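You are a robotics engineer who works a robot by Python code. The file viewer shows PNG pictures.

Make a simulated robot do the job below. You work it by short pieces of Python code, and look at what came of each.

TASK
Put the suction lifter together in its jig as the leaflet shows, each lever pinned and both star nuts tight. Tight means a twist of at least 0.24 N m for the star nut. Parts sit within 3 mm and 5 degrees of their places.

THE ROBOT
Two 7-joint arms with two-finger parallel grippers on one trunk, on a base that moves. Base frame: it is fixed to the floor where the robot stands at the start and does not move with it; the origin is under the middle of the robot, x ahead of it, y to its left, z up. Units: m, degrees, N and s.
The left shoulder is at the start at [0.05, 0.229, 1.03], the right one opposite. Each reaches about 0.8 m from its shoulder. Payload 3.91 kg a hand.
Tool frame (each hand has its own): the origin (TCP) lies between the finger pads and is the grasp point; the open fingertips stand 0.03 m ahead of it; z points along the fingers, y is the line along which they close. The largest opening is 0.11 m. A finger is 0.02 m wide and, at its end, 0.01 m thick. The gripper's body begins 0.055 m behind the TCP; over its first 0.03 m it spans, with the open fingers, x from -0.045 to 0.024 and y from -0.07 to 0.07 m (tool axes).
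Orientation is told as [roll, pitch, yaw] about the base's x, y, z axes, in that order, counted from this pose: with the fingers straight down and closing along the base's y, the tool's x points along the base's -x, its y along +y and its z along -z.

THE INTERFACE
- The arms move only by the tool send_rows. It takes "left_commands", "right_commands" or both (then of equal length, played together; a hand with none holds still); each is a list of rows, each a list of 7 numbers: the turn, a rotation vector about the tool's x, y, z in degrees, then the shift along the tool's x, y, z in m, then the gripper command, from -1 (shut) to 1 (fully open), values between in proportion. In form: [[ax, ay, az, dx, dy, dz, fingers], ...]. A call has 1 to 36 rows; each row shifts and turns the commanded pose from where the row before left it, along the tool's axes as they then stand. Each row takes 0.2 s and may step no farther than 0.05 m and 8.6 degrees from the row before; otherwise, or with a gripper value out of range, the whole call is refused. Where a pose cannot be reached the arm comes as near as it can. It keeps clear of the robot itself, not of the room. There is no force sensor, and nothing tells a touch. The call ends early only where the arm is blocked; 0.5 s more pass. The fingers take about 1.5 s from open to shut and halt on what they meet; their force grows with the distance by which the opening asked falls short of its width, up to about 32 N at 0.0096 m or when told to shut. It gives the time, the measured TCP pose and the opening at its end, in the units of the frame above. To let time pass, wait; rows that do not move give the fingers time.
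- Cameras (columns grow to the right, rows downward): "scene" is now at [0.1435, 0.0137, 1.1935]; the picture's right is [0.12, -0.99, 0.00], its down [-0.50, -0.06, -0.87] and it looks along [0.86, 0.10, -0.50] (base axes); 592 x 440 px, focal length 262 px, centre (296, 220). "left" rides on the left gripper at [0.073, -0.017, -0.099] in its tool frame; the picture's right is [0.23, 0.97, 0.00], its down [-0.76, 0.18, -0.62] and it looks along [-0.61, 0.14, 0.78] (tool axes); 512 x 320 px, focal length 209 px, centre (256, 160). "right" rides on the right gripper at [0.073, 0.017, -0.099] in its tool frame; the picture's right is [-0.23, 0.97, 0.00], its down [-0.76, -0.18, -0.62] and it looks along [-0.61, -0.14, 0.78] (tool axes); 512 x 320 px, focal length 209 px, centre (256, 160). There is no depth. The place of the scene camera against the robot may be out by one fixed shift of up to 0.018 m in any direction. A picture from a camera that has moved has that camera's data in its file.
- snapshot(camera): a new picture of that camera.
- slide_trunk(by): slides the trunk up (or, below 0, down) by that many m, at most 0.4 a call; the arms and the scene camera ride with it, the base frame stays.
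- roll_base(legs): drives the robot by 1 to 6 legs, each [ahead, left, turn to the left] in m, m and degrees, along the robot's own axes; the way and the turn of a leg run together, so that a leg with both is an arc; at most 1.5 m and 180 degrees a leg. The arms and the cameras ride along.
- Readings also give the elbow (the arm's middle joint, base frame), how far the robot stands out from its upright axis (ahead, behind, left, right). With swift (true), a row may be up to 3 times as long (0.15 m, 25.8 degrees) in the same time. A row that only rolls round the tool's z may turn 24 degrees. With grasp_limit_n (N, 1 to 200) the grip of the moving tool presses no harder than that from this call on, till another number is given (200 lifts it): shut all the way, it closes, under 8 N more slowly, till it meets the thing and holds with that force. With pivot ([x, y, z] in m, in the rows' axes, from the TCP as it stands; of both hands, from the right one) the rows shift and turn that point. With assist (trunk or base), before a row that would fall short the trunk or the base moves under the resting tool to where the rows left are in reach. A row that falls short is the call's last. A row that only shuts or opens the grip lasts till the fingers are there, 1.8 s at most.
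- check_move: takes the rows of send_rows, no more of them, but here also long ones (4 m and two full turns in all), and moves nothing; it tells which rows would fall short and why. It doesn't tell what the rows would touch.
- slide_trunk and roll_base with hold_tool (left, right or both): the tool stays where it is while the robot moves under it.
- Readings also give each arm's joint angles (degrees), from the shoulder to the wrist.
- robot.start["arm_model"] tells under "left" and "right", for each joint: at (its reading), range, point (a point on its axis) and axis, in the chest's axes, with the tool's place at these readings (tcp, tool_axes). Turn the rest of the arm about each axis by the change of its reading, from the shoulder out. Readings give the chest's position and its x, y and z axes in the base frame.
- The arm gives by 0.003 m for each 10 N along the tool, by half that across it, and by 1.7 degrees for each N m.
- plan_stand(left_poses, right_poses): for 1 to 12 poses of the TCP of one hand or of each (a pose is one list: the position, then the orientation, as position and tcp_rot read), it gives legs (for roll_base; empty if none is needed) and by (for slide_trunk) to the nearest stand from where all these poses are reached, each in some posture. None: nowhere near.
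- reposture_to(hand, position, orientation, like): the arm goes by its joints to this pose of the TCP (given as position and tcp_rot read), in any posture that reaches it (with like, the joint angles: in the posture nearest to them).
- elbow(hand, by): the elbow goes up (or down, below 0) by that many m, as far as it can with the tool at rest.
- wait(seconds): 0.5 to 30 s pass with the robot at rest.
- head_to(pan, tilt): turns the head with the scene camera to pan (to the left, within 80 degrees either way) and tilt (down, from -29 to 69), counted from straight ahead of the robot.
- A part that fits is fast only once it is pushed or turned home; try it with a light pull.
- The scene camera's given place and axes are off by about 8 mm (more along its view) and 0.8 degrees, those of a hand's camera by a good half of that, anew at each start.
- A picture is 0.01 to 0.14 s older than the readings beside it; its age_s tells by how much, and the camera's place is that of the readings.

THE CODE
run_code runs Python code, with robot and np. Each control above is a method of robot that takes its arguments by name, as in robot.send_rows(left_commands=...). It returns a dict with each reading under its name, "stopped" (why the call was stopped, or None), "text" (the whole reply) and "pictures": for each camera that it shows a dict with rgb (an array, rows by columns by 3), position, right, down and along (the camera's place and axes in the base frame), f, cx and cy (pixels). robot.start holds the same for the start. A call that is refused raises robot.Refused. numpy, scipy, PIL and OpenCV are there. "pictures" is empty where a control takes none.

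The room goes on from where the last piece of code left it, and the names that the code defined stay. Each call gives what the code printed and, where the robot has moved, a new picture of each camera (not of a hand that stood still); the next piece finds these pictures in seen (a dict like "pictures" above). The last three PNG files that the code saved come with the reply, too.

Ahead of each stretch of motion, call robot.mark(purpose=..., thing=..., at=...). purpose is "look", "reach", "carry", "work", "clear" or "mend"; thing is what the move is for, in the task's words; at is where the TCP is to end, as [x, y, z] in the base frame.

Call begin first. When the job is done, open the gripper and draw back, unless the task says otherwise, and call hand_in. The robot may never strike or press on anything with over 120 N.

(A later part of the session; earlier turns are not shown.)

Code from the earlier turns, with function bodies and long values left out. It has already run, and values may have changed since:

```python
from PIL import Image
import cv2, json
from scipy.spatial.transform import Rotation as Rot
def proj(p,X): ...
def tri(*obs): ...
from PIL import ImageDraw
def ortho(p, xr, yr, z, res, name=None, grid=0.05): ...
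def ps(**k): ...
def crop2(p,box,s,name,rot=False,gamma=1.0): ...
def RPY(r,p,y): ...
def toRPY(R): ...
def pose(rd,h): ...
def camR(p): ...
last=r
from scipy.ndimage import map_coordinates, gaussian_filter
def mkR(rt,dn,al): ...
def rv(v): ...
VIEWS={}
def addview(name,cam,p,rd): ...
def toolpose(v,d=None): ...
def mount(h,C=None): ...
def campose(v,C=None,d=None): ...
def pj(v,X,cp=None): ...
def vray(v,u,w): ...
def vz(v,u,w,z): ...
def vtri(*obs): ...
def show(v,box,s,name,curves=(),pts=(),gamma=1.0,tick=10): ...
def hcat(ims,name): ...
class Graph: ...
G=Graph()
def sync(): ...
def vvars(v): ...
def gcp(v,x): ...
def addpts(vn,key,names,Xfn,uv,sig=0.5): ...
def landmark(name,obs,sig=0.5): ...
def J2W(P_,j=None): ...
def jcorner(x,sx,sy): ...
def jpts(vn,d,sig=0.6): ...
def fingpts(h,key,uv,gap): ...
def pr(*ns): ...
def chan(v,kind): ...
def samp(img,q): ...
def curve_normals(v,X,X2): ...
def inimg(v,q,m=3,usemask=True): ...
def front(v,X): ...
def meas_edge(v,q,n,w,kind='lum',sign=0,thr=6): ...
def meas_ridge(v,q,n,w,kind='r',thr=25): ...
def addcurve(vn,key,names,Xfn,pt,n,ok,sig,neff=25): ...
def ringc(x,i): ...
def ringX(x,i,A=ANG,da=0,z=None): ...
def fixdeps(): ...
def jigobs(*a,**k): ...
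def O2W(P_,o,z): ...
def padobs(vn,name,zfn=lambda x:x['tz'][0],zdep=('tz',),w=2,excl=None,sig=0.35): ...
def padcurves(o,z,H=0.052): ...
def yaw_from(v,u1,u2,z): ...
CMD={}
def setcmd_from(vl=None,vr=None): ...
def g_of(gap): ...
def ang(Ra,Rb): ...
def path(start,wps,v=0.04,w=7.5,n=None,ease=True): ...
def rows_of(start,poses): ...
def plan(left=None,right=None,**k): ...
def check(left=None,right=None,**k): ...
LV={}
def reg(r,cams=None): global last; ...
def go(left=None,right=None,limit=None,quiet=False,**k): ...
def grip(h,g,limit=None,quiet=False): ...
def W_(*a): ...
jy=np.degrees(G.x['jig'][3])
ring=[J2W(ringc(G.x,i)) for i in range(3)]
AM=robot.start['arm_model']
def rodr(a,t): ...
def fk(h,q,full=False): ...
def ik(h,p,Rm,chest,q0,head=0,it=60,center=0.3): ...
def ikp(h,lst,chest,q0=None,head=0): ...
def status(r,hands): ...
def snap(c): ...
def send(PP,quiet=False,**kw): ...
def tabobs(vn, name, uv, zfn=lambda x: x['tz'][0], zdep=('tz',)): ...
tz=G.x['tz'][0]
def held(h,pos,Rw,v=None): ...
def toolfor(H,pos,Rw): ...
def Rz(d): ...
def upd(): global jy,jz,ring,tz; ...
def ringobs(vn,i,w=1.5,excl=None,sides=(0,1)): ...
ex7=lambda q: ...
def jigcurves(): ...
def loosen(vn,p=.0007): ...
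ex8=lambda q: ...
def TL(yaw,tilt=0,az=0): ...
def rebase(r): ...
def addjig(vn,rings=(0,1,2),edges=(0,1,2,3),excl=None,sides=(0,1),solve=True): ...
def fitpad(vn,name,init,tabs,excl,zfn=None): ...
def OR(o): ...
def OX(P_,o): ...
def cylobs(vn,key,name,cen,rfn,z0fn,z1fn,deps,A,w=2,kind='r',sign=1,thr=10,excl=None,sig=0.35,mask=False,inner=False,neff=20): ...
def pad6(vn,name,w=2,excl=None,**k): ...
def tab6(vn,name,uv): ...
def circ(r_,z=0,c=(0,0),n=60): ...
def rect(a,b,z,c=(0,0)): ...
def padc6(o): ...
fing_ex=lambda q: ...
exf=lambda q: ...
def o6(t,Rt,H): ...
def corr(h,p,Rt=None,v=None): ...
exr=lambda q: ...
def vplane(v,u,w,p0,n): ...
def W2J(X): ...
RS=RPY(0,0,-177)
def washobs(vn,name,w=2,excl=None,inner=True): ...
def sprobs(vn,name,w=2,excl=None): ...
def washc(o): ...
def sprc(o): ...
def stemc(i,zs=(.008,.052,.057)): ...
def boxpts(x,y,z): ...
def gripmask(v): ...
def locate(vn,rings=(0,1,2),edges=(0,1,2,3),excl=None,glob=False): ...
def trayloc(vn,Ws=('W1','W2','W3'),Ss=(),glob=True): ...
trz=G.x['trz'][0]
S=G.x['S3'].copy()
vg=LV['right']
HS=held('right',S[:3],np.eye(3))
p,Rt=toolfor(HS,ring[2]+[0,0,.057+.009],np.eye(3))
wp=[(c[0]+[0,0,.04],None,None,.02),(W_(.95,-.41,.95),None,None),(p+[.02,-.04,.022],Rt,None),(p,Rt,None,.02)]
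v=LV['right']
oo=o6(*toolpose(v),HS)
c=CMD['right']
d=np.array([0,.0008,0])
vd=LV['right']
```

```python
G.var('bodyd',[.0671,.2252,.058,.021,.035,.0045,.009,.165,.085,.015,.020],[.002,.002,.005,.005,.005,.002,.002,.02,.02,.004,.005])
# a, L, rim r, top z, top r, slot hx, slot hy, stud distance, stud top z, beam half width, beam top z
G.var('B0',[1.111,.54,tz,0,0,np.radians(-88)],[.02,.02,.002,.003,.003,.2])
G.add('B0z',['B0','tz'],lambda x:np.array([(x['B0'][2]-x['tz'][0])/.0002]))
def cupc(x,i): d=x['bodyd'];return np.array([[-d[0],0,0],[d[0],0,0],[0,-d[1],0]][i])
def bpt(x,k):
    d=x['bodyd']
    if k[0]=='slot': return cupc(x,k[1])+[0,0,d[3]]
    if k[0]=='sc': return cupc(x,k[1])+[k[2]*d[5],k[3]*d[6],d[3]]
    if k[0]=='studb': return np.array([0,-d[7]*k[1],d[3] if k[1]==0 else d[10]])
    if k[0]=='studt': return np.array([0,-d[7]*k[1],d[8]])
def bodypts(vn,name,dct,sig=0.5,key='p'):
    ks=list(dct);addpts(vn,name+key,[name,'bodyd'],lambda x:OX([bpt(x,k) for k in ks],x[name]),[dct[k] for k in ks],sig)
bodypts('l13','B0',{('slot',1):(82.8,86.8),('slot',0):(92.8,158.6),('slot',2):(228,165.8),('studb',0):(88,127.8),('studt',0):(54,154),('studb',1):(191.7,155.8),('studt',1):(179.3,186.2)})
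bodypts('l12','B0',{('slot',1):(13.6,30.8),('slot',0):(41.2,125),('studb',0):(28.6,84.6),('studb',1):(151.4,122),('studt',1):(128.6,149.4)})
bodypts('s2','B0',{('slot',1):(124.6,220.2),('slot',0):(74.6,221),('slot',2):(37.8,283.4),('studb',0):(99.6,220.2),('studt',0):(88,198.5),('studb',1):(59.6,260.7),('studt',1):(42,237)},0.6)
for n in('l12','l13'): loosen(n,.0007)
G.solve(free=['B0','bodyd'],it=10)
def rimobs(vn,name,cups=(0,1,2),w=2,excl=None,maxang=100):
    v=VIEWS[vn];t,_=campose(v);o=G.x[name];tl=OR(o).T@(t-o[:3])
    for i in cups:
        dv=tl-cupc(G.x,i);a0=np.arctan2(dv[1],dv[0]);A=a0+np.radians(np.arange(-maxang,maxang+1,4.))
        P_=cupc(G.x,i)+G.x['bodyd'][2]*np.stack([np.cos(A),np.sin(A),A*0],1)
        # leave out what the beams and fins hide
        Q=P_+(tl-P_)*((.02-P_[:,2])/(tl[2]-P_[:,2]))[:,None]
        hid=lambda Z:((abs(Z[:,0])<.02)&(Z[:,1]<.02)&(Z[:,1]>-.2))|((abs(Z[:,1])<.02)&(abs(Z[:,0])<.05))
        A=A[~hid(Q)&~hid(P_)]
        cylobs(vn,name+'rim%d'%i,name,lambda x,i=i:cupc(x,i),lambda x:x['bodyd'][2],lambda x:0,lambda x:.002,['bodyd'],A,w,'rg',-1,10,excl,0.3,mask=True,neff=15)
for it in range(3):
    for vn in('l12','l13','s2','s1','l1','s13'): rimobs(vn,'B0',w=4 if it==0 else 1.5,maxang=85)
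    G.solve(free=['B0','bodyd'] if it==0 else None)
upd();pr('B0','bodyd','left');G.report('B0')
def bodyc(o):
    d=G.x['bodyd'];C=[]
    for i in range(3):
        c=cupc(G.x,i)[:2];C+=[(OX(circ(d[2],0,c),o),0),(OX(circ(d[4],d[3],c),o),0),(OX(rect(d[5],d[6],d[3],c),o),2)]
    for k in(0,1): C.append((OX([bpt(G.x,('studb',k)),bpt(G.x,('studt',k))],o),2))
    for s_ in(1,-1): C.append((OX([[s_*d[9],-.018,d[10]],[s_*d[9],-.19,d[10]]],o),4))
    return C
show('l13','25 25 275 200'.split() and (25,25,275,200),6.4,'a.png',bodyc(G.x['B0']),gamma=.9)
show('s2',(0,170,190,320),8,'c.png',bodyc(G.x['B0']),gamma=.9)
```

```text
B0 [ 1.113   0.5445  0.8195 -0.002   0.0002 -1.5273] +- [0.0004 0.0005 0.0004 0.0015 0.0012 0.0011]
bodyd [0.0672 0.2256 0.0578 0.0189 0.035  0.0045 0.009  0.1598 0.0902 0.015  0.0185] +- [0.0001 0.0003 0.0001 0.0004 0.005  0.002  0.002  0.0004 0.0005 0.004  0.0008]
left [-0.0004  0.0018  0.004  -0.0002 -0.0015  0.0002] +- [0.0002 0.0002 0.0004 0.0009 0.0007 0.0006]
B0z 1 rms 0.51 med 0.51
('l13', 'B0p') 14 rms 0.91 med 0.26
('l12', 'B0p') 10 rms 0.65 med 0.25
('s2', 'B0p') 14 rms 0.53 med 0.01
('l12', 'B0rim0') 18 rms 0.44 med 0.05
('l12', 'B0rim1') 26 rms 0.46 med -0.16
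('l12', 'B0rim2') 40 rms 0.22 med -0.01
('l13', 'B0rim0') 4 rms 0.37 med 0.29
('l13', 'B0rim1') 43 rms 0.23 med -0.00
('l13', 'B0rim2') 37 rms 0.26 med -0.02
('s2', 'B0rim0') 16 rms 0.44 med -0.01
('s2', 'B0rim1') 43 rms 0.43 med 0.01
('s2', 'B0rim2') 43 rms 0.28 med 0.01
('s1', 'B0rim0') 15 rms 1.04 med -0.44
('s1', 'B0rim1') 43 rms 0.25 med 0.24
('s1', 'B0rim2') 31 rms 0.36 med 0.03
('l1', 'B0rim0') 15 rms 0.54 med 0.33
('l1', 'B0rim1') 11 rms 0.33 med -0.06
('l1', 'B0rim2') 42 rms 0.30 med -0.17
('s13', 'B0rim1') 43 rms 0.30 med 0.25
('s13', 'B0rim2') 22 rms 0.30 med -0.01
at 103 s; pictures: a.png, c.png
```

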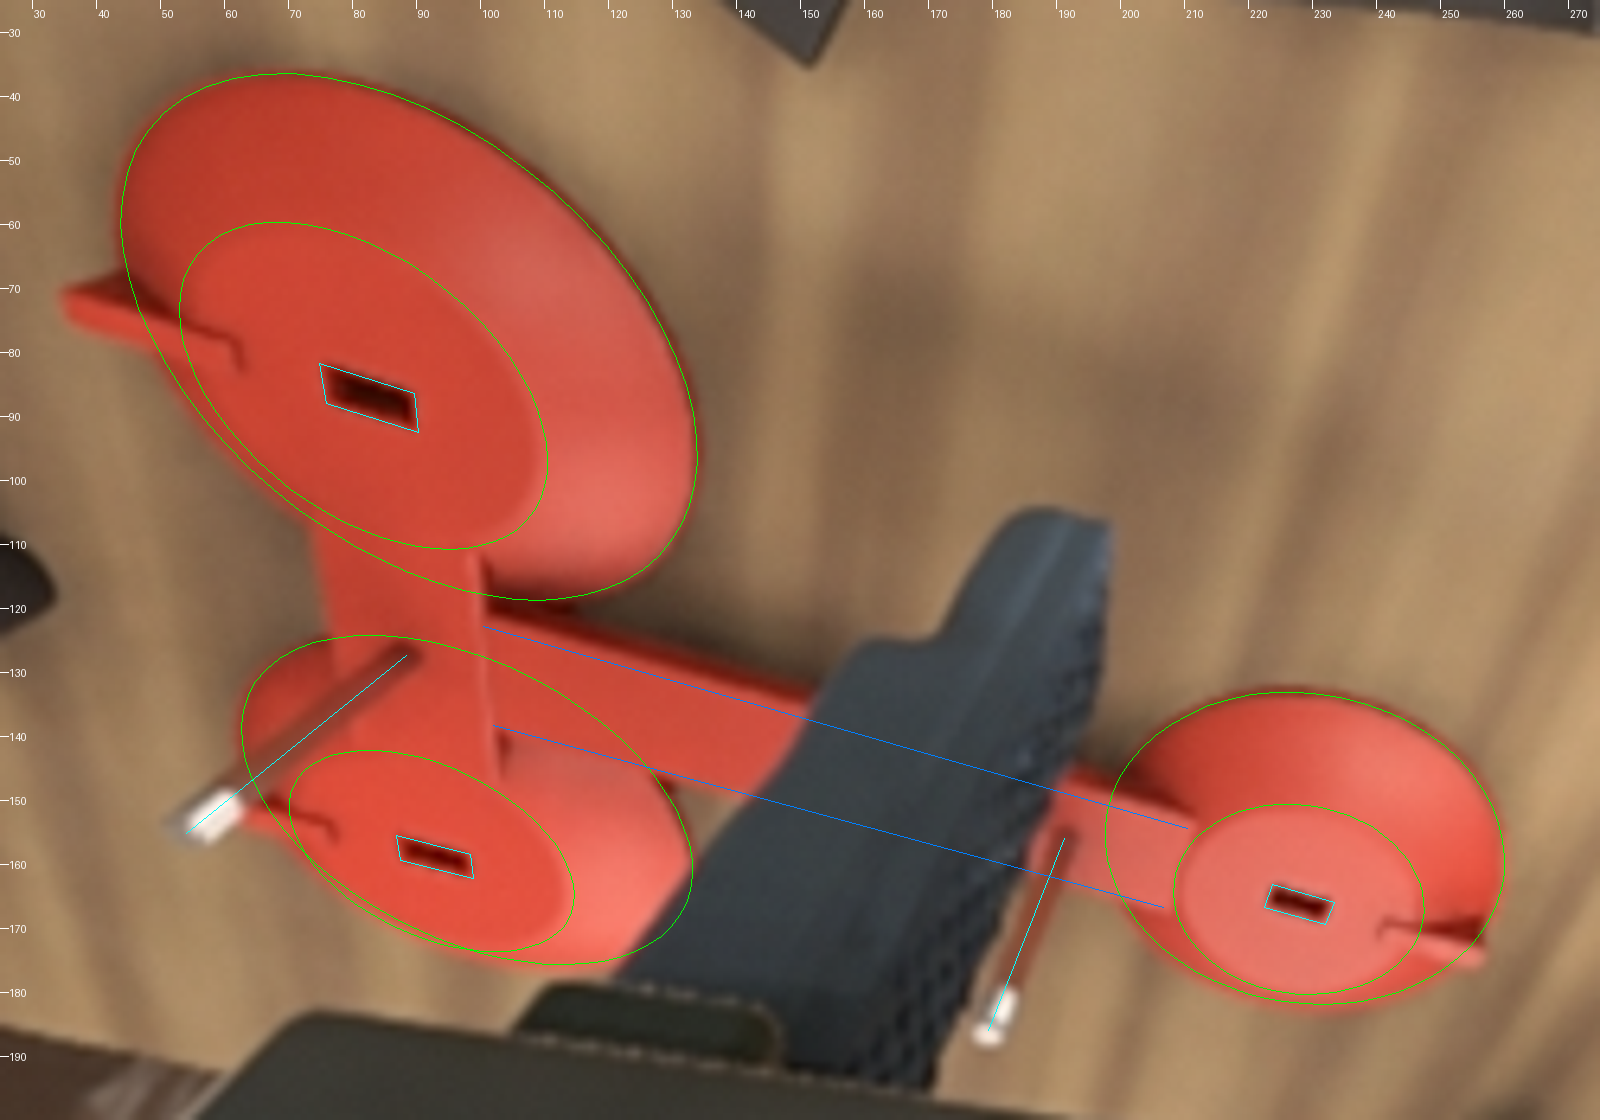

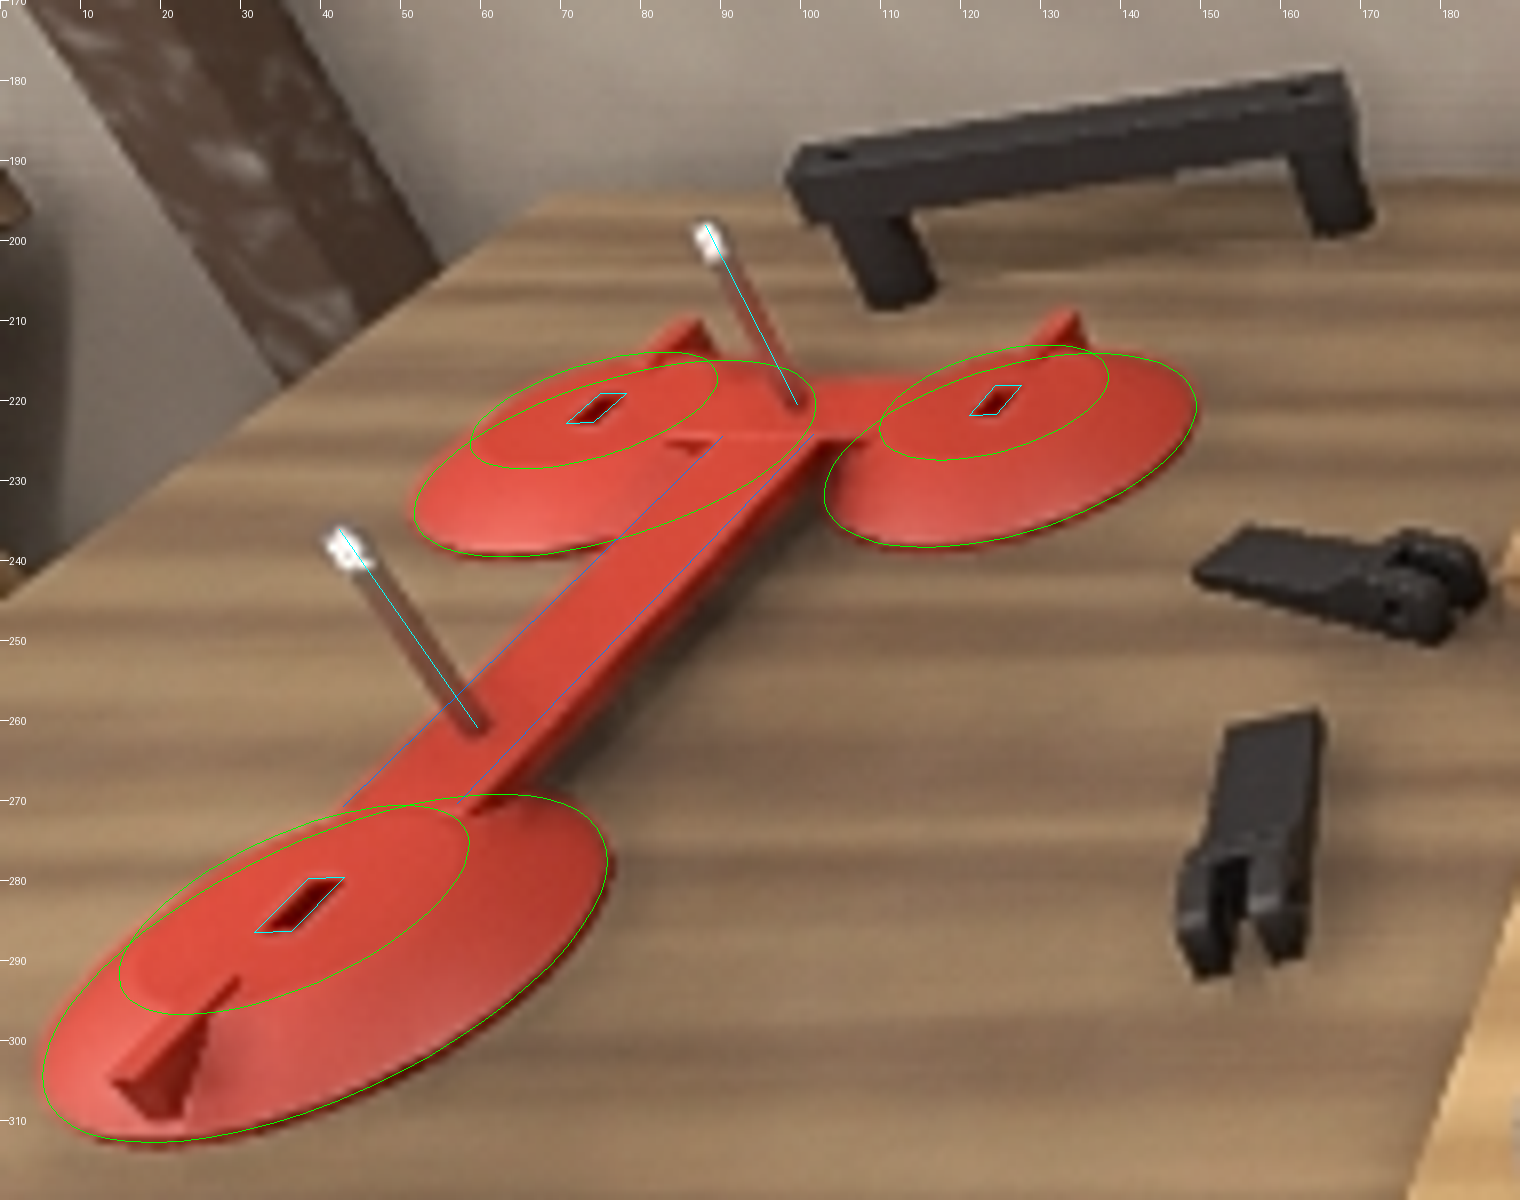

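```python
def swivels(h,p,Rm,chest,head=0,n=40,seed=0):
    """postures that reach the pose, by elbow height"""
    rs=np.random.RandomState(seed);lo,hi=AM[h]['rg'].T;out=[]
    for k in range(n):
        q0=np.array(last[h+'_joint angles'])+rs.randn(7)*35;q0[6]=rs.uniform(-170,170)
        q,e,mg,el=ik(h,p,Rm,np.array(chest),np.clip(q0,lo,hi),head,it=40,center=0.03)
        if e<1e-3: out.append((round(el[2],2),round(mg),q.round(0).tolist()))
    return sorted(out)
B0=G.x['B0'].copy();gB=OX([0,-.075,.033],B0);yb=np.degrees(B0[5]);print(gB,yb)
pl=J2W([0,G.x['jigd'][3]-.075,.075]);print(pl)
for ch,y0 in(([.45,.085,1.11],270),([.45,.21,1.11],90)):
    print(ch)
    for nm,p,yy in(('pick',gB,yb+y0),('place',pl,jy+y0)):
        s_=swivels('left',p,RPY(0,0,yy),ch,n=25);print(' ',nm,len(s_))
        for a in s_[::max(1,len(s_)//5)]: print('    ',a)
```

```text
[1.0381 0.5414 0.8525] -87.50967762167171
[0.7793 0.0587 0.9111]
[0.45, 0.085, 1.11]
  pick 23
     (np.float64(1.04), 23, [71.0, 39.0, -56.0, 39.0, -116.0, 92.0, -2.0])
     (np.float64(1.09), 34, [86.0, 42.0, -98.0, 39.0, -84.0, 81.0, -0.0])
     (np.float64(1.1), 36, [88.0, 42.0, -104.0, 39.0, -79.0, 79.0, -1.0])
     (np.float64(1.1), 37, [90.0, 41.0, -110.0, 39.0, -74.0, 77.0, -1.0])
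     (np.float64(1.12), 19, [96.0, 39.0, -128.0, 39.0, -59.0, 73.0, -3.0])
     (np.float64(1.13), 15, [97.0, 38.0, -132.0, 39.0, -56.0, 72.0, -4.0])
  place 16
     (np.float64(1.11), 4, [91.0, 12.0, -93.0, 111.0, -90.0, 87.0, -168.0])
     (np.float64(1.17), 3, [102.0, 10.0, -102.0, 111.0, -83.0, 77.0, -169.0])
     (np.float64(1.18), 3, [104.0, 10.0, -104.0, 111.0, -81.0, 74.0, -169.0])
     (np.float64(1.32), 0, [135.0, -7.0, -132.0, 111.0, -45.0, 41.0, 172.0])
     (np.float64(1.32), 1, [136.0, -8.0, -132.0, 111.0, -44.0, 41.0, 171.0])
     (np.float64(1.32), 2, [136.0, -8.0, -132.0, 111.0, -43.0, 40.0, 170.0])
[0.45, 0.21, 1.11]
  pick 14
     (np.float64(1.08), 14, [82.0, 39.0, -88.0, 58.0, -94.0, 84.0, -158.0])
     (np.float64(1.1), 13, [90.0, 39.0, -105.0, 58.0, -82.0, 78.0, -159.0])
     (np.float64(1.11), 13, [91.0, 38.0, -107.0, 58.0, -81.0, 77.0, -159.0])
     (np.float64(1.11), 13, [93.0, 38.0, -110.0, 58.0, -78.0, 75.0, -159.0])
     (np.float64(1.12), 13, [93.0, 38.0, -112.0, 58.0, -77.0, 75.0, -159.0])
     (np.float64(1.13), 12, [95.0, 37.0, -117.0, 58.0, -74.0, 73.0, -160.0])
     (np.float64(1.13), 12, [96.0, 37.0, -118.0, 58.0, -73.0, 72.0, -160.0])
  place 23
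     (np.float64(1.07), 11, [83.0, -12.0, -85.0, 86.0, -98.0, 96.0, 10.0])
     (np.float64(1.12), 12, [92.0, -11.0, -93.0, 86.0, -88.0, 87.0, 11.0])
     (np.float64(1.16), 11, [100.0, -12.0, -101.0, 86.0, -79.0, 78.0, 10.0])
     (np.float64(1.17), 10, [103.0, -13.0, -103.0, 86.0, -76.0, 75.0, 9.0])
     (np.float64(1.19), 9, [108.0, -14.0, -107.0, 86.0, -70.0, 71.0, 7.0])
     (np.float64(1.23), 6, [117.0, -17.0, -115.0, 86.0, -59.0, 62.0, 3.0])
at 103 s; pictures: none, as the robot has not moved
```

```python
robot.mark(purpose='clear',thing='third spring',at=[.81,-.20,.99])
grip('right',g_of(.04),quiet=True)
c=CMD['right']
r=go(right=[(c[0]+[0,0,.06],None,g_of(.045),.03),(W_(.82,-.20,.985),RS,g_of(.05))])
vR=LV['right'];sR=LV['scene']
robot.mark(purpose='reach',thing='red body',at=list(gB))
r=robot.roll_base(legs=[[-0.006,0.235,0]],hold_tool='right');rebase(r)
```

```text
right pos [ 0.8199 -0.2011  0.9856] rpy [  -0.1   -0.4 -177. ] gap 0.0502 | off cmd mm [-0.1 -1.1  0.6] deg [ 0.1   0.43 -0.05] 
   joints [103.8, 47.5, -92.9, 121.6, -77.8, 91.3, 71.1] elbow [0.7168, -0.4848, 1.1643]
t 105.8 stopped None chest [0.4497, -0.0402, 1.1127] views ['s53', 'r53']
left pos [0.9015 0.5941 1.0304] rpy [ -0.1  -0.2 100.1] gap 0.0754 | off cmd mm [0. 0. 0.] deg [0. 0. 0.] 
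   joints [120.6, 65.4, -110.7, 91.2, -77.6, 97.1, -55.8] elbow [0.6219, 0.6954, 1.1803]
right pos [ 0.8196 -0.2009  0.9855] rpy [  -0.1   -0.4 -177. ] gap 0.0502 | off cmd mm [0. 0. 0.] deg [0. 0. 0.] 
   joints [104.2, 81.8, -93.1, 112.6, -83.6, 99.6, 28.4] elbow [0.557, -0.3401, 1.1257]
t 111.2 stopped None chest [0.4446, 0.194, 1.1096] views ['s54', 'l54', 'r54']
[0.4475, 0.195, 0.1]
at 111 s; pictures: scene, right, left
```

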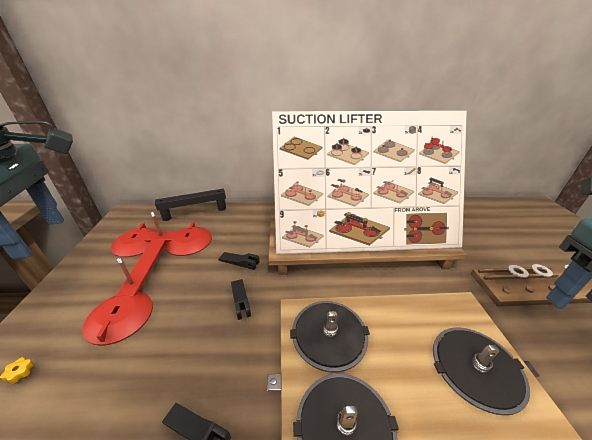

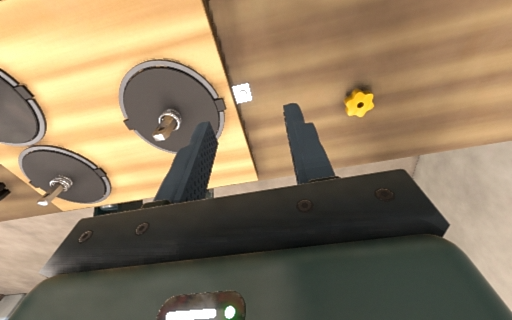

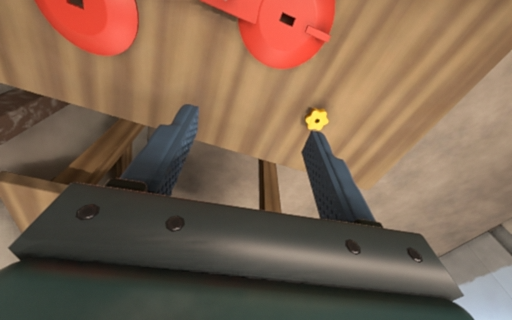

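```python
for vn in('r38','r39','r45','r51','r53','r54','r33'): locate(vn)
locate('s54');locate('s53');locate('s47');locate('s34')
rimobs('s54','B0');loosen('l54',.0007);rimobs('l54','B0',w=4,maxang=180);G.solve(free=['v_l54']);rimobs('l54','B0',w=1.5,maxang=180)
G.solve();upd();pr('jig','jigd','ringd','B0','left','right')
def padoff(vn,i,z=.0078):
    v=VIEWS[vn];A=np.radians([a for a in np.arange(0,360,3.) if abs(abs(a-180)-90)>11]);rr=np.arange(.0545,.0615,.0001)
    U=np.stack([np.cos(A),np.sin(A),A*0],1);X=J2W(ringc(G.x,i)+U[:,None]*rr[None,:,None]+[0,0,z]);q=pj(v,X)
    pf=gaussian_filter(samp(chan(v,'b'),q),(0,3),mode='nearest');g=-np.gradient(pf,axis=1);k=g.argmax(1)
    ok=inimg(v,q[:,35])&(g.max(1)>.35)&(k>2)&(k<len(rr)-3)
    M=np.c_[np.ones(len(A)),U[:,:2]];y=rr[k]
    for it in range(4):
        s=np.linalg.lstsq(M[ok],y[ok],rcond=None)[0];e=y-M@s;ok&=abs(e)<max(.0003,2.5*np.median(abs(e[ok])))
    print(vn,'pad',i,'n',ok.sum(),'r,dx,dy mm',(s*1000).round(2),'rms %.2f'%(1000*e[ok].std()))
for vn,i in(('r37',1),('r38',1),('r39',1),('r33',1),('r44',0),('r45',0),('r33',0),('r50',2),('r51',2),('r54',2)): padoff(vn,i)
def rectify(vn,i,z,half=.075,res=.00025):
    v=VIEWS[vn];a=np.arange(half,-half,-res);Y,X=np.meshgrid(a,a);W=J2W(ringc(G.x,i)+np.stack([X,Y,X*0+z],-1));uv=pj(v,W).astype(np.float32)
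    im=cv2.remap(v['rgb'],uv[...,0]-.5,uv[...,1]-.5,cv2.INTER_CUBIC);im=Image.fromarray((255*(im/255.)**.7).astype(np.uint8));d=ImageDraw.Draw(im);c=half/res
    for r_ in(.0585,): d.ellipse([c-r_/res,c-r_/res,c+r_/res,c+r_/res],outline=(0,255,0))
    for s_ in(1,-1): d.line([(0,c+s_*.0075/res),(2*c,c+s_*.0075/res)],fill=(255,0,255))
    return im
hcat([rectify('r44',0,.0078),rectify('r37',1,.0078),rectify('r50',2,.0078)],'a.png')
```

```text
r38 n 121 mad 0.26 d [-0.   0.8  0.1] sd [0.1 0.1 0.1] pose [0.8424 0.1365 0.9121] ('off cmd', array([ 0.5, -0.4, -0. ]))
r39 n 104 mad 0.25 d [ 0.3 -0.7 -0.4] sd [0.1 0.1 0.1] pose [0.8422 0.1364 0.8811] ('off cmd', array([ 0.4, -0.6,  1.7]))
r45 n 65 mad 0.28 d [-0.3  0.7 -0.2] sd [0.1 0.1 0.1] pose [0.7079 0.1303 0.8787] ('off cmd', array([-0.6, -0.2, -0.2]))
r51 n 103 mad 0.40 d [ 0.  -0.8 -0.2] sd [0.1 0.1 0.1] pose [ 0.786  -0.0919  0.8785] ('off cmd', array([-0.9, -1. , -0.3]))
r53 n 196 mad 0.48 d [ 0.4  0.1 -1.2] sd [0.2 0.1 0.3] pose [ 0.8203 -0.201   0.9844] ('off cmd', array([ 0.3, -1. , -0.6]))
r54 n 196 mad 0.50 d [ 0.2  0.2 -1.7] sd [0.2 0.1 0.3] pose [ 0.8199 -0.2007  0.9838] ('off cmd', array([-0.1, -0.7, -1.2]))
r33 n 136 mad 0.30 d [ 0.2 -0.2 -0.2] sd [0.1 0.1 0.1] pose [0.8425 0.1342 0.8869] ('off cmd', array([-0.9,  0.7,  0.3]))
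s54 n 262 mad 0.23 d [-0.5  0.5 -0.5] sd [0.4 0.4 0.4] pose [0.5846 0.1953 1.2639] 
s53 n 260 mad 0.20 d [-0.5  0.1 -0.3] sd [0.4 0.4 0.3] pose [ 0.5913 -0.0403  1.2657] 
s47 n 260 mad 0.17 d [-0.6  0.1 -0.2] sd [0.4 0.4 0.3] pose [ 0.5912 -0.0403  1.2644] 
s34 n 260 mad 0.21 d [-0.7  0.1 -0.1] sd [0.4 0.4 0.3] pose [ 0.5911 -0.0403  1.2625] 
jig [0.781  0.0234 0.8361 0.0494] +- [0.0001 0.0001 0.0004 0.0004]
jigd [ 0.1442  0.1944  0.0672  0.1103 -0.1151  0.0625] +- [0.0001 0.0001 0.     0.0001 0.0001 0.0001]
ringd [0.0602 0.0652 0.0043 0.    ] +- [0.     0.     0.0001 0.3   ]
B0 [ 1.1128  0.5442  0.8196 -0.0023  0.0003 -1.527 ] +- [0.0004 0.0004 0.0004 0.0013 0.0011 0.0009]
left [-0.0005  0.0018  0.004   0.0004 -0.0018  0.0005] +- [0.0002 0.0002 0.0004 0.0009 0.0007 0.0006]
right [-0.0019  0.0055 -0.0012 -0.01   -0.005  -0.0028] +- [0.0002 0.0001 0.0004 0.0004 0.0004 0.0004]
r37 pad 1 n 44 r,dx,dy mm [57.61  0.28 -0.06] rms 0.14
r38 pad 1 n 47 r,dx,dy mm [57.47  0.5  -0.04] rms 0.14
r39 pad 1 n 39 r,dx,dy mm [57.53  0.46  0.  ] rms 0.11
r33 pad 1 n 58 r,dx,dy mm [57.54  0.27  0.24] rms 0.08
r44 pad 0 n 46 r,dx,dy mm [57.49  0.49  0.09] rms 0.13
r45 pad 0 n 36 r,dx,dy mm [58.92 -1.26  0.43] rms 0.14
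r33 pad 0 n 36 r,dx,dy mm [59.72 -0.08 -0.02] rms 0.12
r50 pad 2 n 39 r,dx,dy mm [57.88 -0.12 -0.66] rms 0.11
r51 pad 2 n 38 r,dx,dy mm [58.8  -1.53  0.22] rms 0.16
r54 pad 2 n 61 r,dx,dy mm [59.03 -0.91  0.86] rms 0.95
at 111 s; pictures: a.png
```

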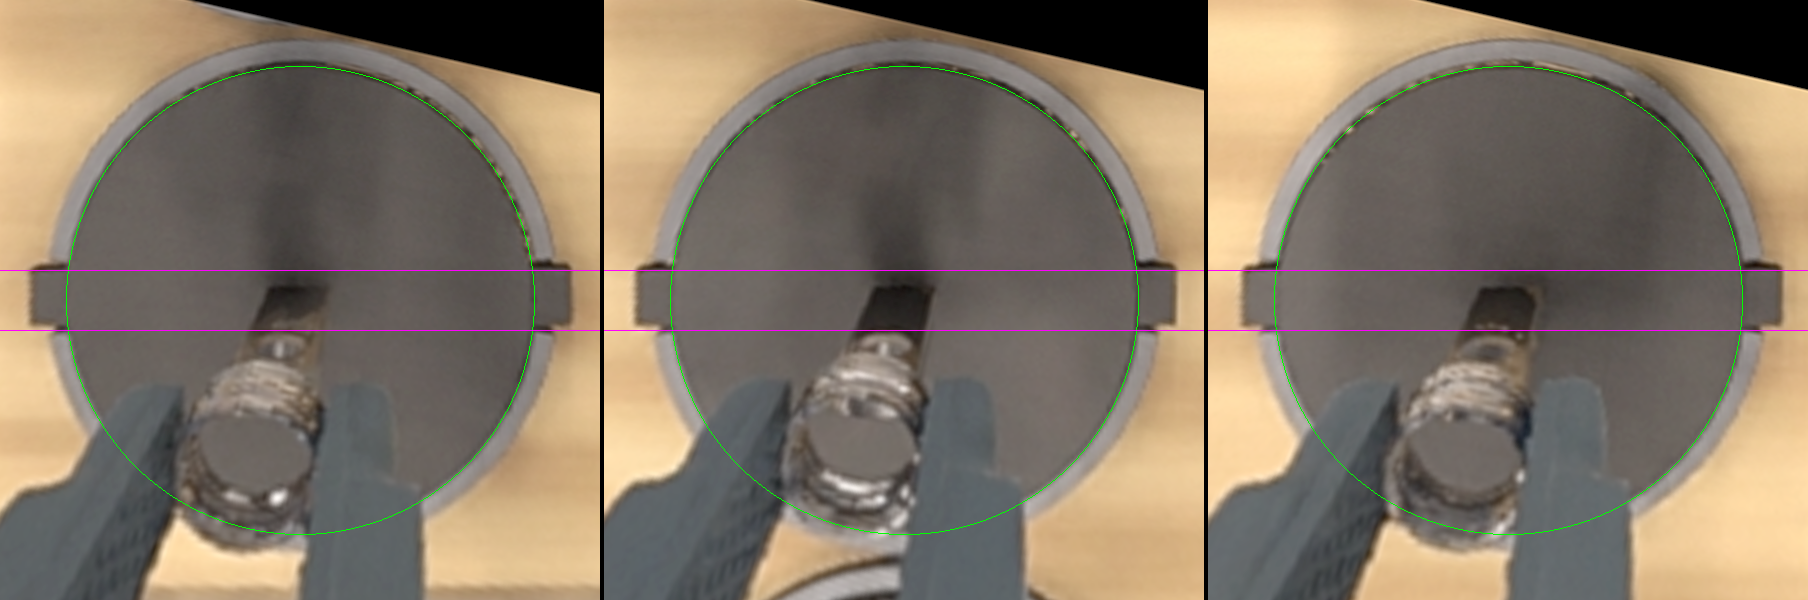

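```python
B0=G.x['B0'].copy();gB=OX([0,-.075,.0325],B0);yb=np.degrees(B0[5]);RBd=RPY(0,0,yb+90)
wp=[(W_(1.0,.555,.985),RPY(0,0,25),g_of(.06)),(gB+[0,0,.085],RBd,g_of(.056)),(gB+[0,0,.05],RBd,None,.025)]
pl=J2W([0,G.x['jigd'][3]-.075,.075])
check(left=wp+[(gB,None,None),(gB+[0,0,.08],None,None),(W_(.86,.42,.98),RPY(0,0,45),None),(pl+[0,0,.05],RPY(0,0,jy+90),None),(pl-[0,0,.035],None,None)])
r=go(left=wp);v=LV['left']
show(v,(60,0,450,230),4,'a.png',bodyc(B0),gamma=.9)
```

```text
21 rows: every row is in reach
left pos [1.0386 0.5405 0.9023] rpy [-0.2  0.   2.5] gap 0.0562 | off cmd mm [ 0.8 -0.5  0.1] deg [-0.23  0.   -0.02] 
   joints [95.3, 38.9, -105.2, 56.0, -79.6, 82.4, -161.8] elbow [0.7486, 0.603, 1.1296]
t 114.9 stopped None chest [0.4446, 0.1942, 1.1095] views ['s55', 'l55']
at 115 s; pictures: scene, left, a.png
```

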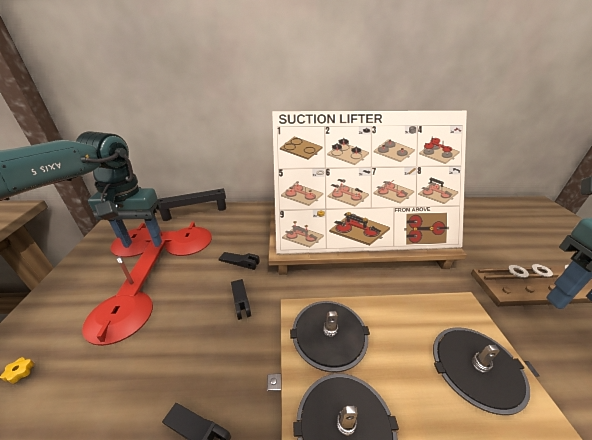

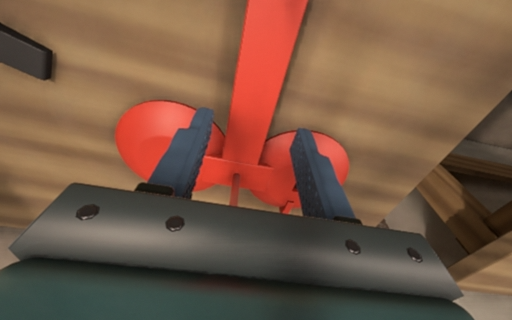

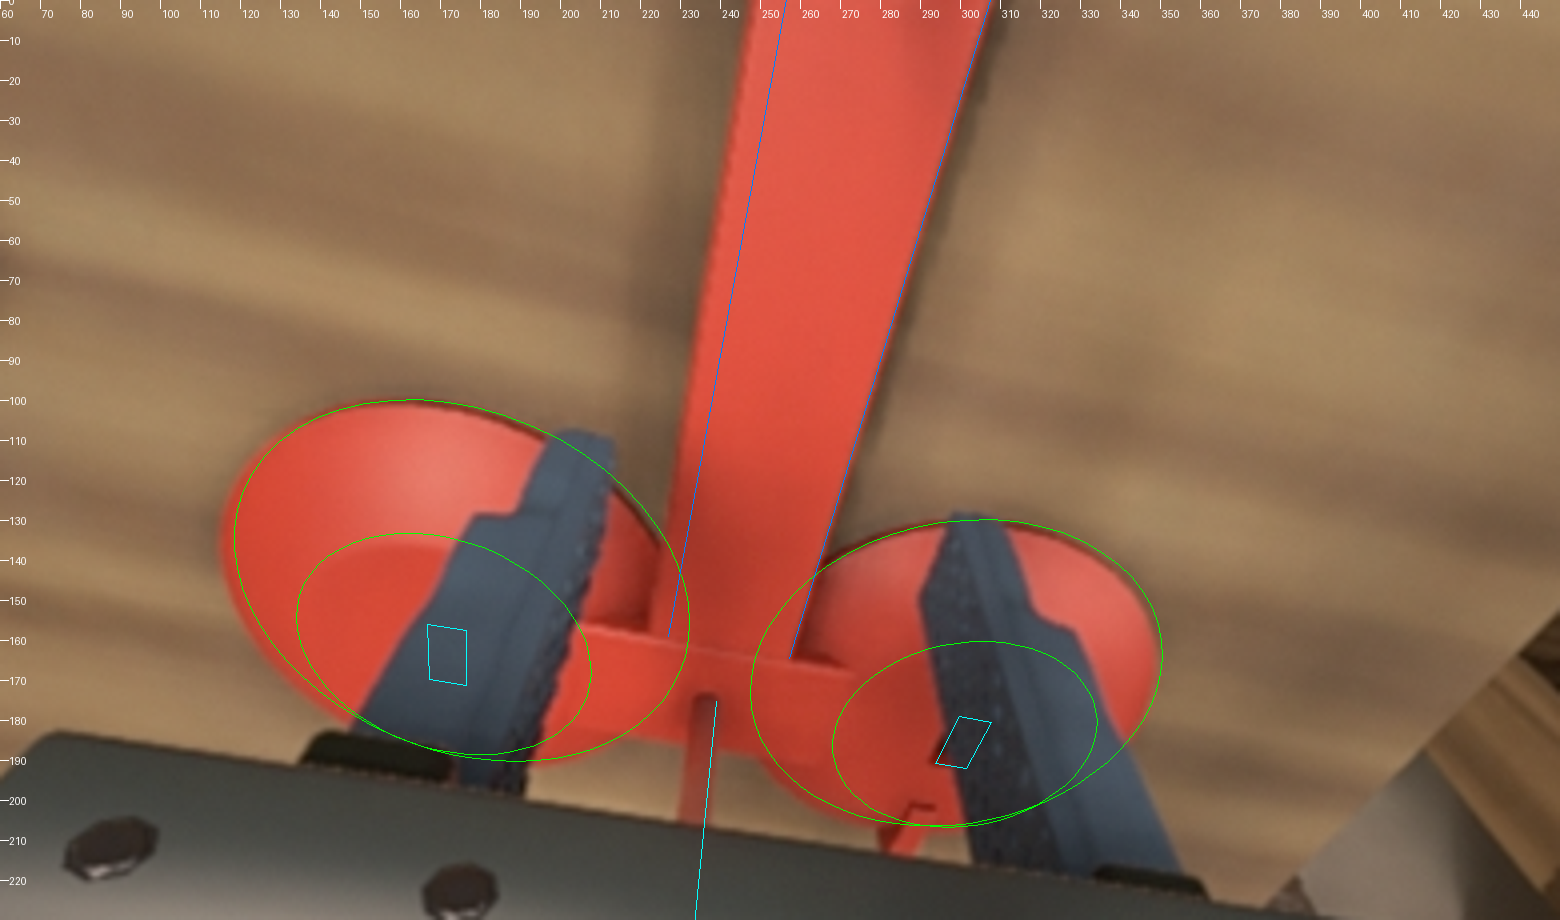

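```python
def lineobs(vn,key,name,p0fn,p1fn,outfn,deps,kind,sign,w=2,thr=8,n=24,excl=None,sig=0.3,mask=True,neff=12):
    v=VIEWS[vn];tt=np.linspace(0,1,n)[:,None]
    fn=lambda x,e=0,o=0:OX(p0fn(x)*(1-tt-e)+p1fn(x)*(tt+e)+o*np.array(outfn,float),x[name])
    X=fn(G.x);q,nn=curve_normals(v,X,fn(G.x,.001));nn=nn*np.sign(((pj(v,fn(G.x,0,.001))-q)*nn).sum(1))[:,None]
    pt,ok=meas_edge(v,q,nn,w,kind,sign,thr);ok&=inimg(v,q,3,mask)&front(v,X)
    if excl: ok&=~excl(q)
    addcurve(vn,key,[name]+list(deps),fn,pt,nn,ok,sig,neff)
def beamobs(vn,name,w=2,y0=-.15,y1=-.06,sides=None):
    v=VIEWS[vn];o=G.x[name];tl=OR(o).T@(campose(v)[0]-o[:3])
    for s_ in(1,-1):
        if tl[0]*s_>G.x['bodyd'][9]+.004: continue   # side face shows
        lineobs(vn,name+'beam%d'%s_,name,lambda x,s_=s_:np.array([s_*x['bodyd'][9],y0,x['bodyd'][10]]),lambda x,s_=s_:np.array([s_*x['bodyd'][9],y1,x['bodyd'][10]]),[s_,0,0],['bodyd'],'rg',-1,w,10)
loosen('l55',.0007);G.x['bodyd'][9]=.017
for it in range(3):
    rimobs('l55','B0',(0,1),w=5 if it==0 else 1.5,maxang=100);beamobs('l55','B0',7 if it==0 else 1.5)
    if it:
        for vn in('l12','l13','s54','s2','l1'): beamobs(vn,'B0')
    G.solve()
upd();pr('B0','bodyd','left','v_l55','v_l54','v_l13','v_l12','v_l1','v_s54','jig');G.report('l55')
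show(v,(60,0,450,230),4,'a.png',bodyc(G.x['B0']),gamma=.9)
```

```text
B0 [ 1.1127  0.5436  0.8199 -0.0021  0.0005 -1.5274] +- [0.0003 0.0004 0.0004 0.0011 0.001  0.0008]
bodyd [0.0671 0.2252 0.0577 0.0189 0.035  0.0045 0.009  0.1594 0.09   0.0179 0.0169] +- [0.0001 0.0002 0.0001 0.0003 0.005  0.002  0.002  0.0004 0.0005 0.0001 0.0002]
left [-0.0005  0.0019  0.004   0.0007 -0.0021  0.0007] +- [0.0002 0.0002 0.0004 0.0008 0.0007 0.0006]
v_l55 [-0.001   0.0017 -0.0003 -0.0001  0.0003 -0.0002] +- [0.0003 0.0003 0.0003 0.0011 0.0012 0.0008]
v_l54 [ 0.0006 -0.     -0.     -0.0001  0.0001 -0.0009] +- [0.0004 0.0004 0.0004 0.0011 0.0011 0.0009]
v_l13 [-0.0002  0.     -0.0006 -0.0003  0.0003  0.0006] +- [0.0004 0.0004 0.0004 0.0011 0.0011 0.0008]
v_l12 [ 0.0007  0.0003 -0.0006 -0.0008 -0.0004  0.0004] +- [0.0004 0.0004 0.0004 0.001  0.001  0.0008]
v_l1 [-0.0004 -0.      0.0001  0.001   0.0007  0.0009] +- [0.0004 0.0003 0.0004 0.0009 0.001  0.0006]
v_s54 [-0.0003  0.0002 -0.0004 -0.0002 -0.0006  0.0005] +- [0.0004 0.0003 0.0003 0.0007 0.0009 0.0006]
jig [0.7811 0.0233 0.8362 0.0492] +- [0.0001 0.0001 0.0004 0.0004]
('l55', 'B0rim0') 21 rms 0.39 med -0.03
('l55', 'B0rim1') 27 rms 0.46 med -0.03
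('l55', 'B0beam1') 21 rms 0.34 med -0.03
('l55', 'B0beam-1') 24 rms 0.20 med -0.02
at 115 s; pictures: a.png
```

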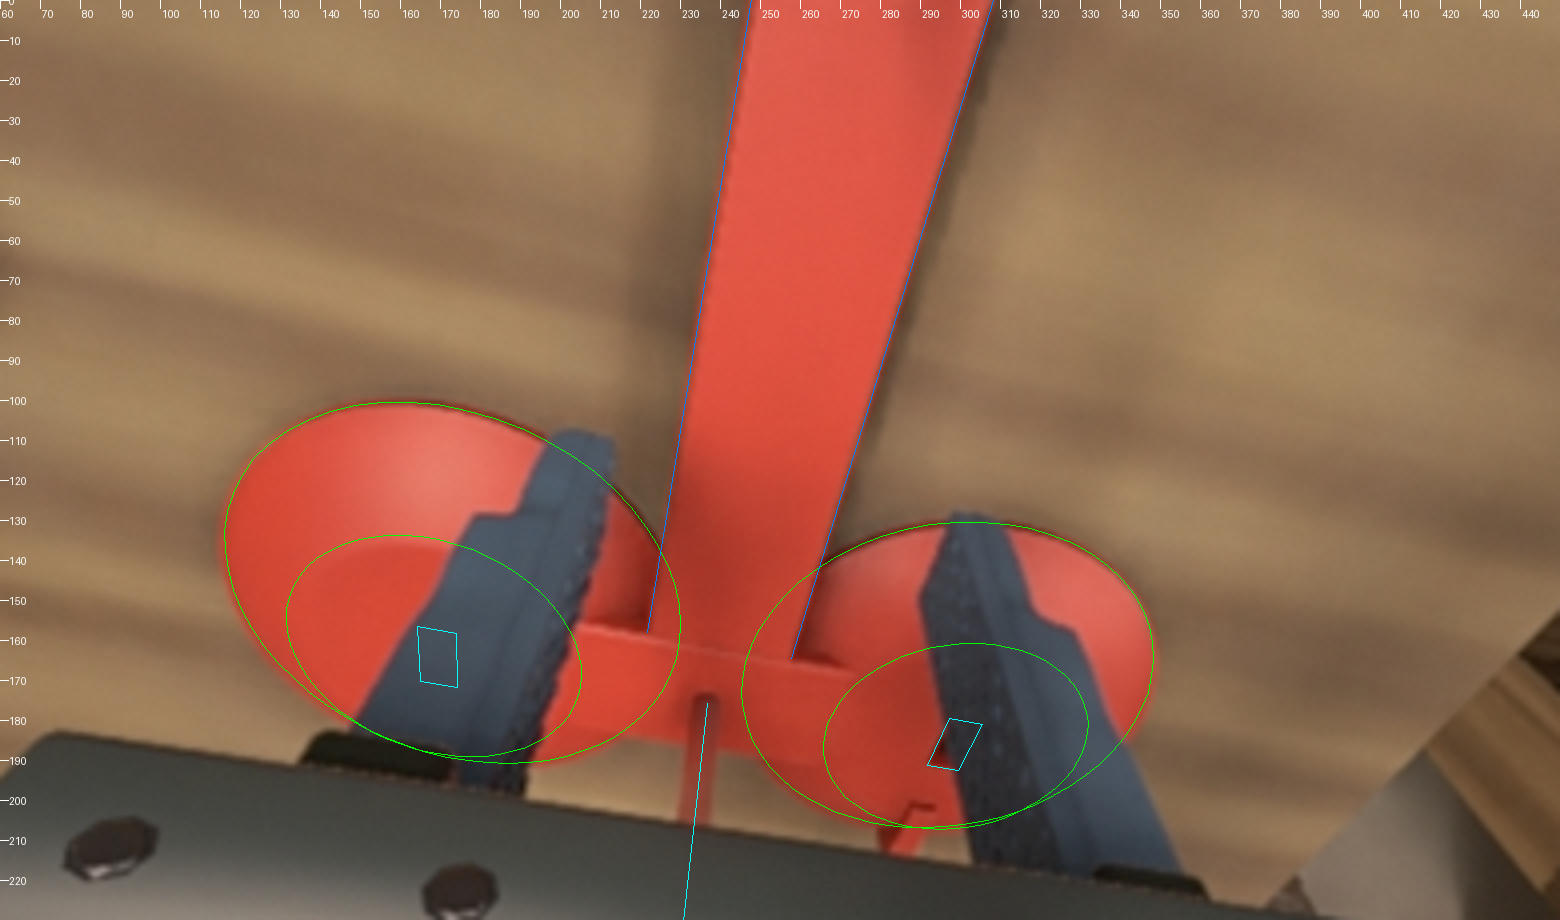

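```python
B0=G.x['B0'].copy();gB=OX([0,-.075,.0322],B0);yb=np.degrees(B0[5]);RBd=RPY(0,0,yb+90)
p,Rt=corr('left',gB,RBd);print(p-gB)
go(left=[(p,Rt,g_of(.05))],v=.022,quiet=True)
r=grip('left',-1,limit=200);vg=LV['left']
robot.mark(purpose='carry',thing='red body',at=list(pl-[0,0,.035]))
c=CMD['left']
r=go(left=[(c[0]+[0,0,.03],None,None,.012),(c[0]+[-.012,-.003,.065],None,None,.02)],limit=200);v=LV['left']
hcat([show(vg,(90,0,400,230),2.6,None,bodyc(B0),gamma=.9),show(v,(90,0,400,230),2.6,None,gamma=.9)],'a.png')
```

```text
[ 0.0002 -0.0012  0.0001]
left pos [1.0376 0.5391 0.852 ] rpy [0.3 0.1 2.5] gap 0.0358 | off cmd mm [-0.4 -0.  -0.2] deg [ 0.01  0.1  -0.04] 
   joints [90.0, 37.6, -106.6, 54.3, -80.3, 76.8, -162.0] elbow [0.7505, 0.5973, 1.1091]
t 117.3 stopped None chest [0.445, 0.1946, 1.1154] views ['s57', 'l57']
left pos [1.0263 0.5367 0.9171] rpy [0.3 0.1 2.5] gap 0.0358 | off cmd mm [ 0.3  0.6 -0.2] deg [ 0.06  0.18 -0.02] 
   joints [97.1, 41.4, -105.3, 61.9, -80.5, 83.5, -158.3] elbow [0.7381, 0.617, 1.1391]
t 118.9 stopped None chest [0.4446, 0.196, 1.1144] views ['s58', 'l58']
at 119 s; pictures: scene, left, a.png
```

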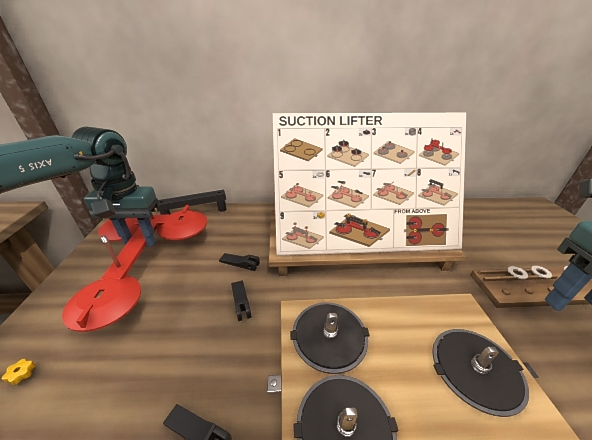

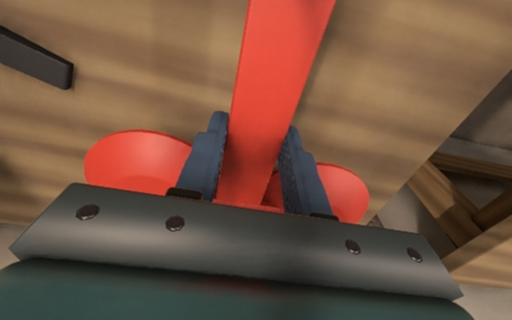

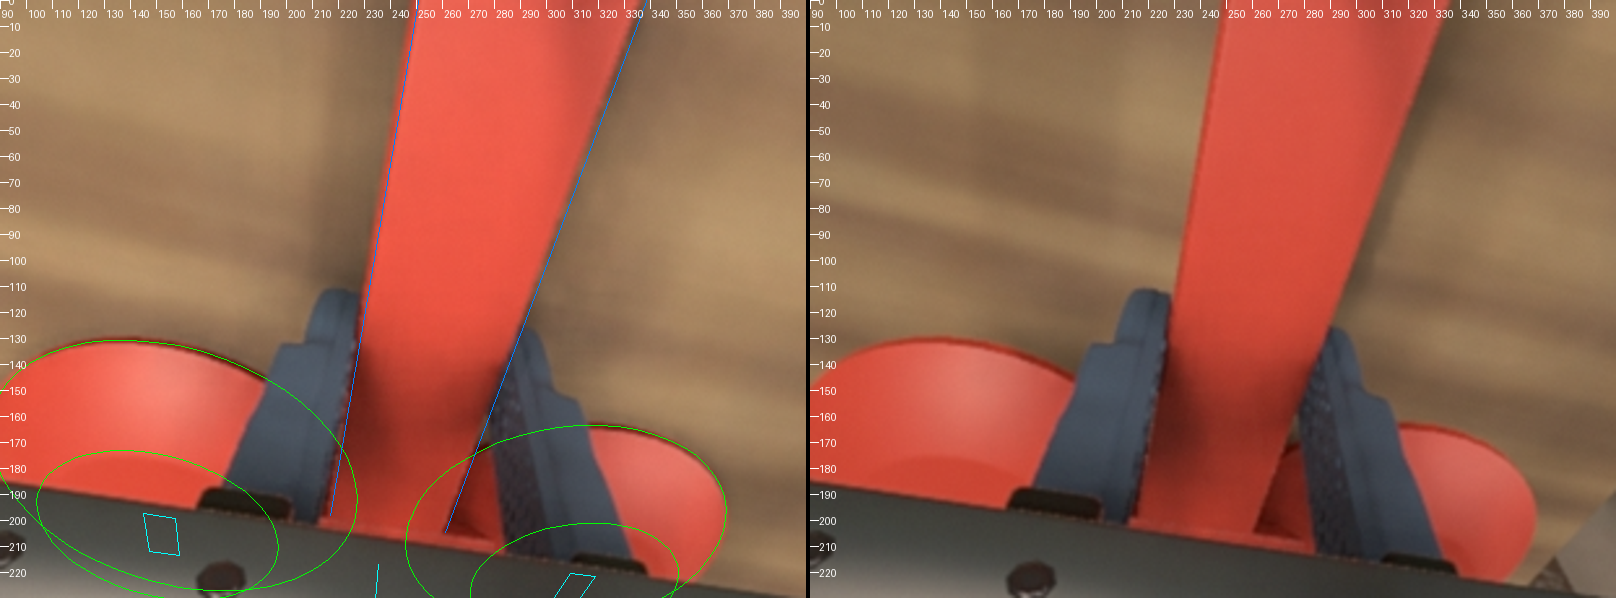

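```python
def fitbody(name,init,views,sig=(.002,.002,.002,.02,.02,.02),ws=(4,2,1.5),cups={}):
    G.var(name,init,sig)
    for w in ws:
        for vn in views:
            rimobs(vn,name,cups.get(vn,(0,1,2)),w=w,maxang=90);beamobs(vn,name,w)
        G.solve(free=[name])
    o=G.x[name];print(name,o[:3],np.degrees(o[3:]).round(2),'sd',(G.sd[name][:3]*1000).round(2),np.degrees(G.sd[name][3:]).round(2))
    return o
loosen('l58',.0007);vvars(VIEWS['s58']);locate('s58')
H0=held('left',B0[:3],OR(B0),vg)
G.var('B1',o6(*toolpose(v),H0),(.002,.002,.002,.02,.02,.02))
o=fitbody('B1',o6(*toolpose(v),H0),['l58','s58'],cups={'s58':(1,2),'l58':(0,1)})
HBd=held('left',o[:3],OR(o),v);print(HBd[0],H0[0],np.degrees(Rot.from_matrix(HBd[1]@H0[1].T).as_rotvec()))
Bt=J2W([0,G.x['jigd'][3],0])
p,Rt=toolfor(HBd,Bt+[0,0,.064],Rz(jy));print(p,toRPY(Rt))
wp=[(W_(.88,.46,.955),RPY(0,0,32),None),(W_(.795,.22,.955),RPY(0,0,80),None),(p+[0,.02,.016],Rt,None),(p,Rt,None,.015)]
check(left=wp,v=.03,w=5)
```

```text
s58 n 261 mad 0.23 d [-0.3  0.3 -0.9] sd [0.4 0.4 0.4] pose [0.5855 0.1958 1.2675] 
B1 [1.1012 0.5405 0.8844] [  0.22  -0.18 -87.53] sd [0.07 0.05 0.15] [0.07 0.07 0.02]
[-0.0751  0.0003  0.0325] [-0.0753  0.0011  0.0321] [-0.2874 -0.3022  0.0476]
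[0.7797 0.0588 0.9331] [ 0.0884  0.3381 92.8548]
24 rows: every row is in reach
at 119 s; pictures: scene
```

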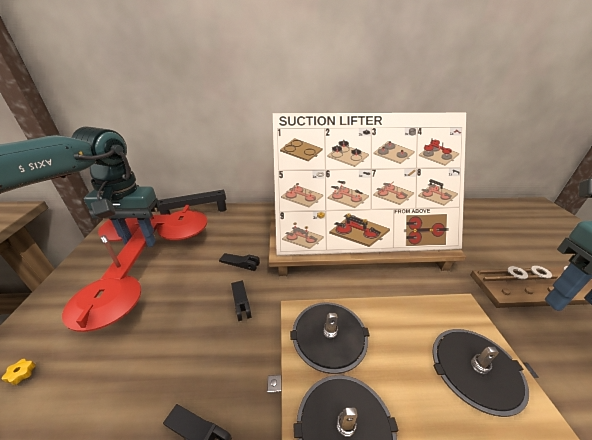

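```python
r=go(left=wp,v=.03,w=5);v=LV['left'];vr=snap('right');vs=LV['scene']
o=o6(*toolpose(v),HBd)
show(v,(0,0,512,240),3,'a.png',bodyc(o)+jigcurves(),gamma=.9)
show(vr,(0,20,280,230),5,'b.png',bodyc(o)+jigcurves(),gamma=.9)
```

```text
left pos [0.7787 0.0596 0.9345] rpy [ 0.3  0.3 92.8] gap 0.0358 | off cmd mm [-1.   0.8  1.4] deg [-0.    0.26 -0.06] 
   joints [105.1, -9.5, -101.7, 89.2, -74.2, 76.0, 8.0] elbow [0.7853, 0.3533, 1.1911]
t 124.0 stopped None chest [0.4444, 0.1955, 1.1148] views ['s59', 'l59']
at 124 s; pictures: scene, left, a.png, b.png
```

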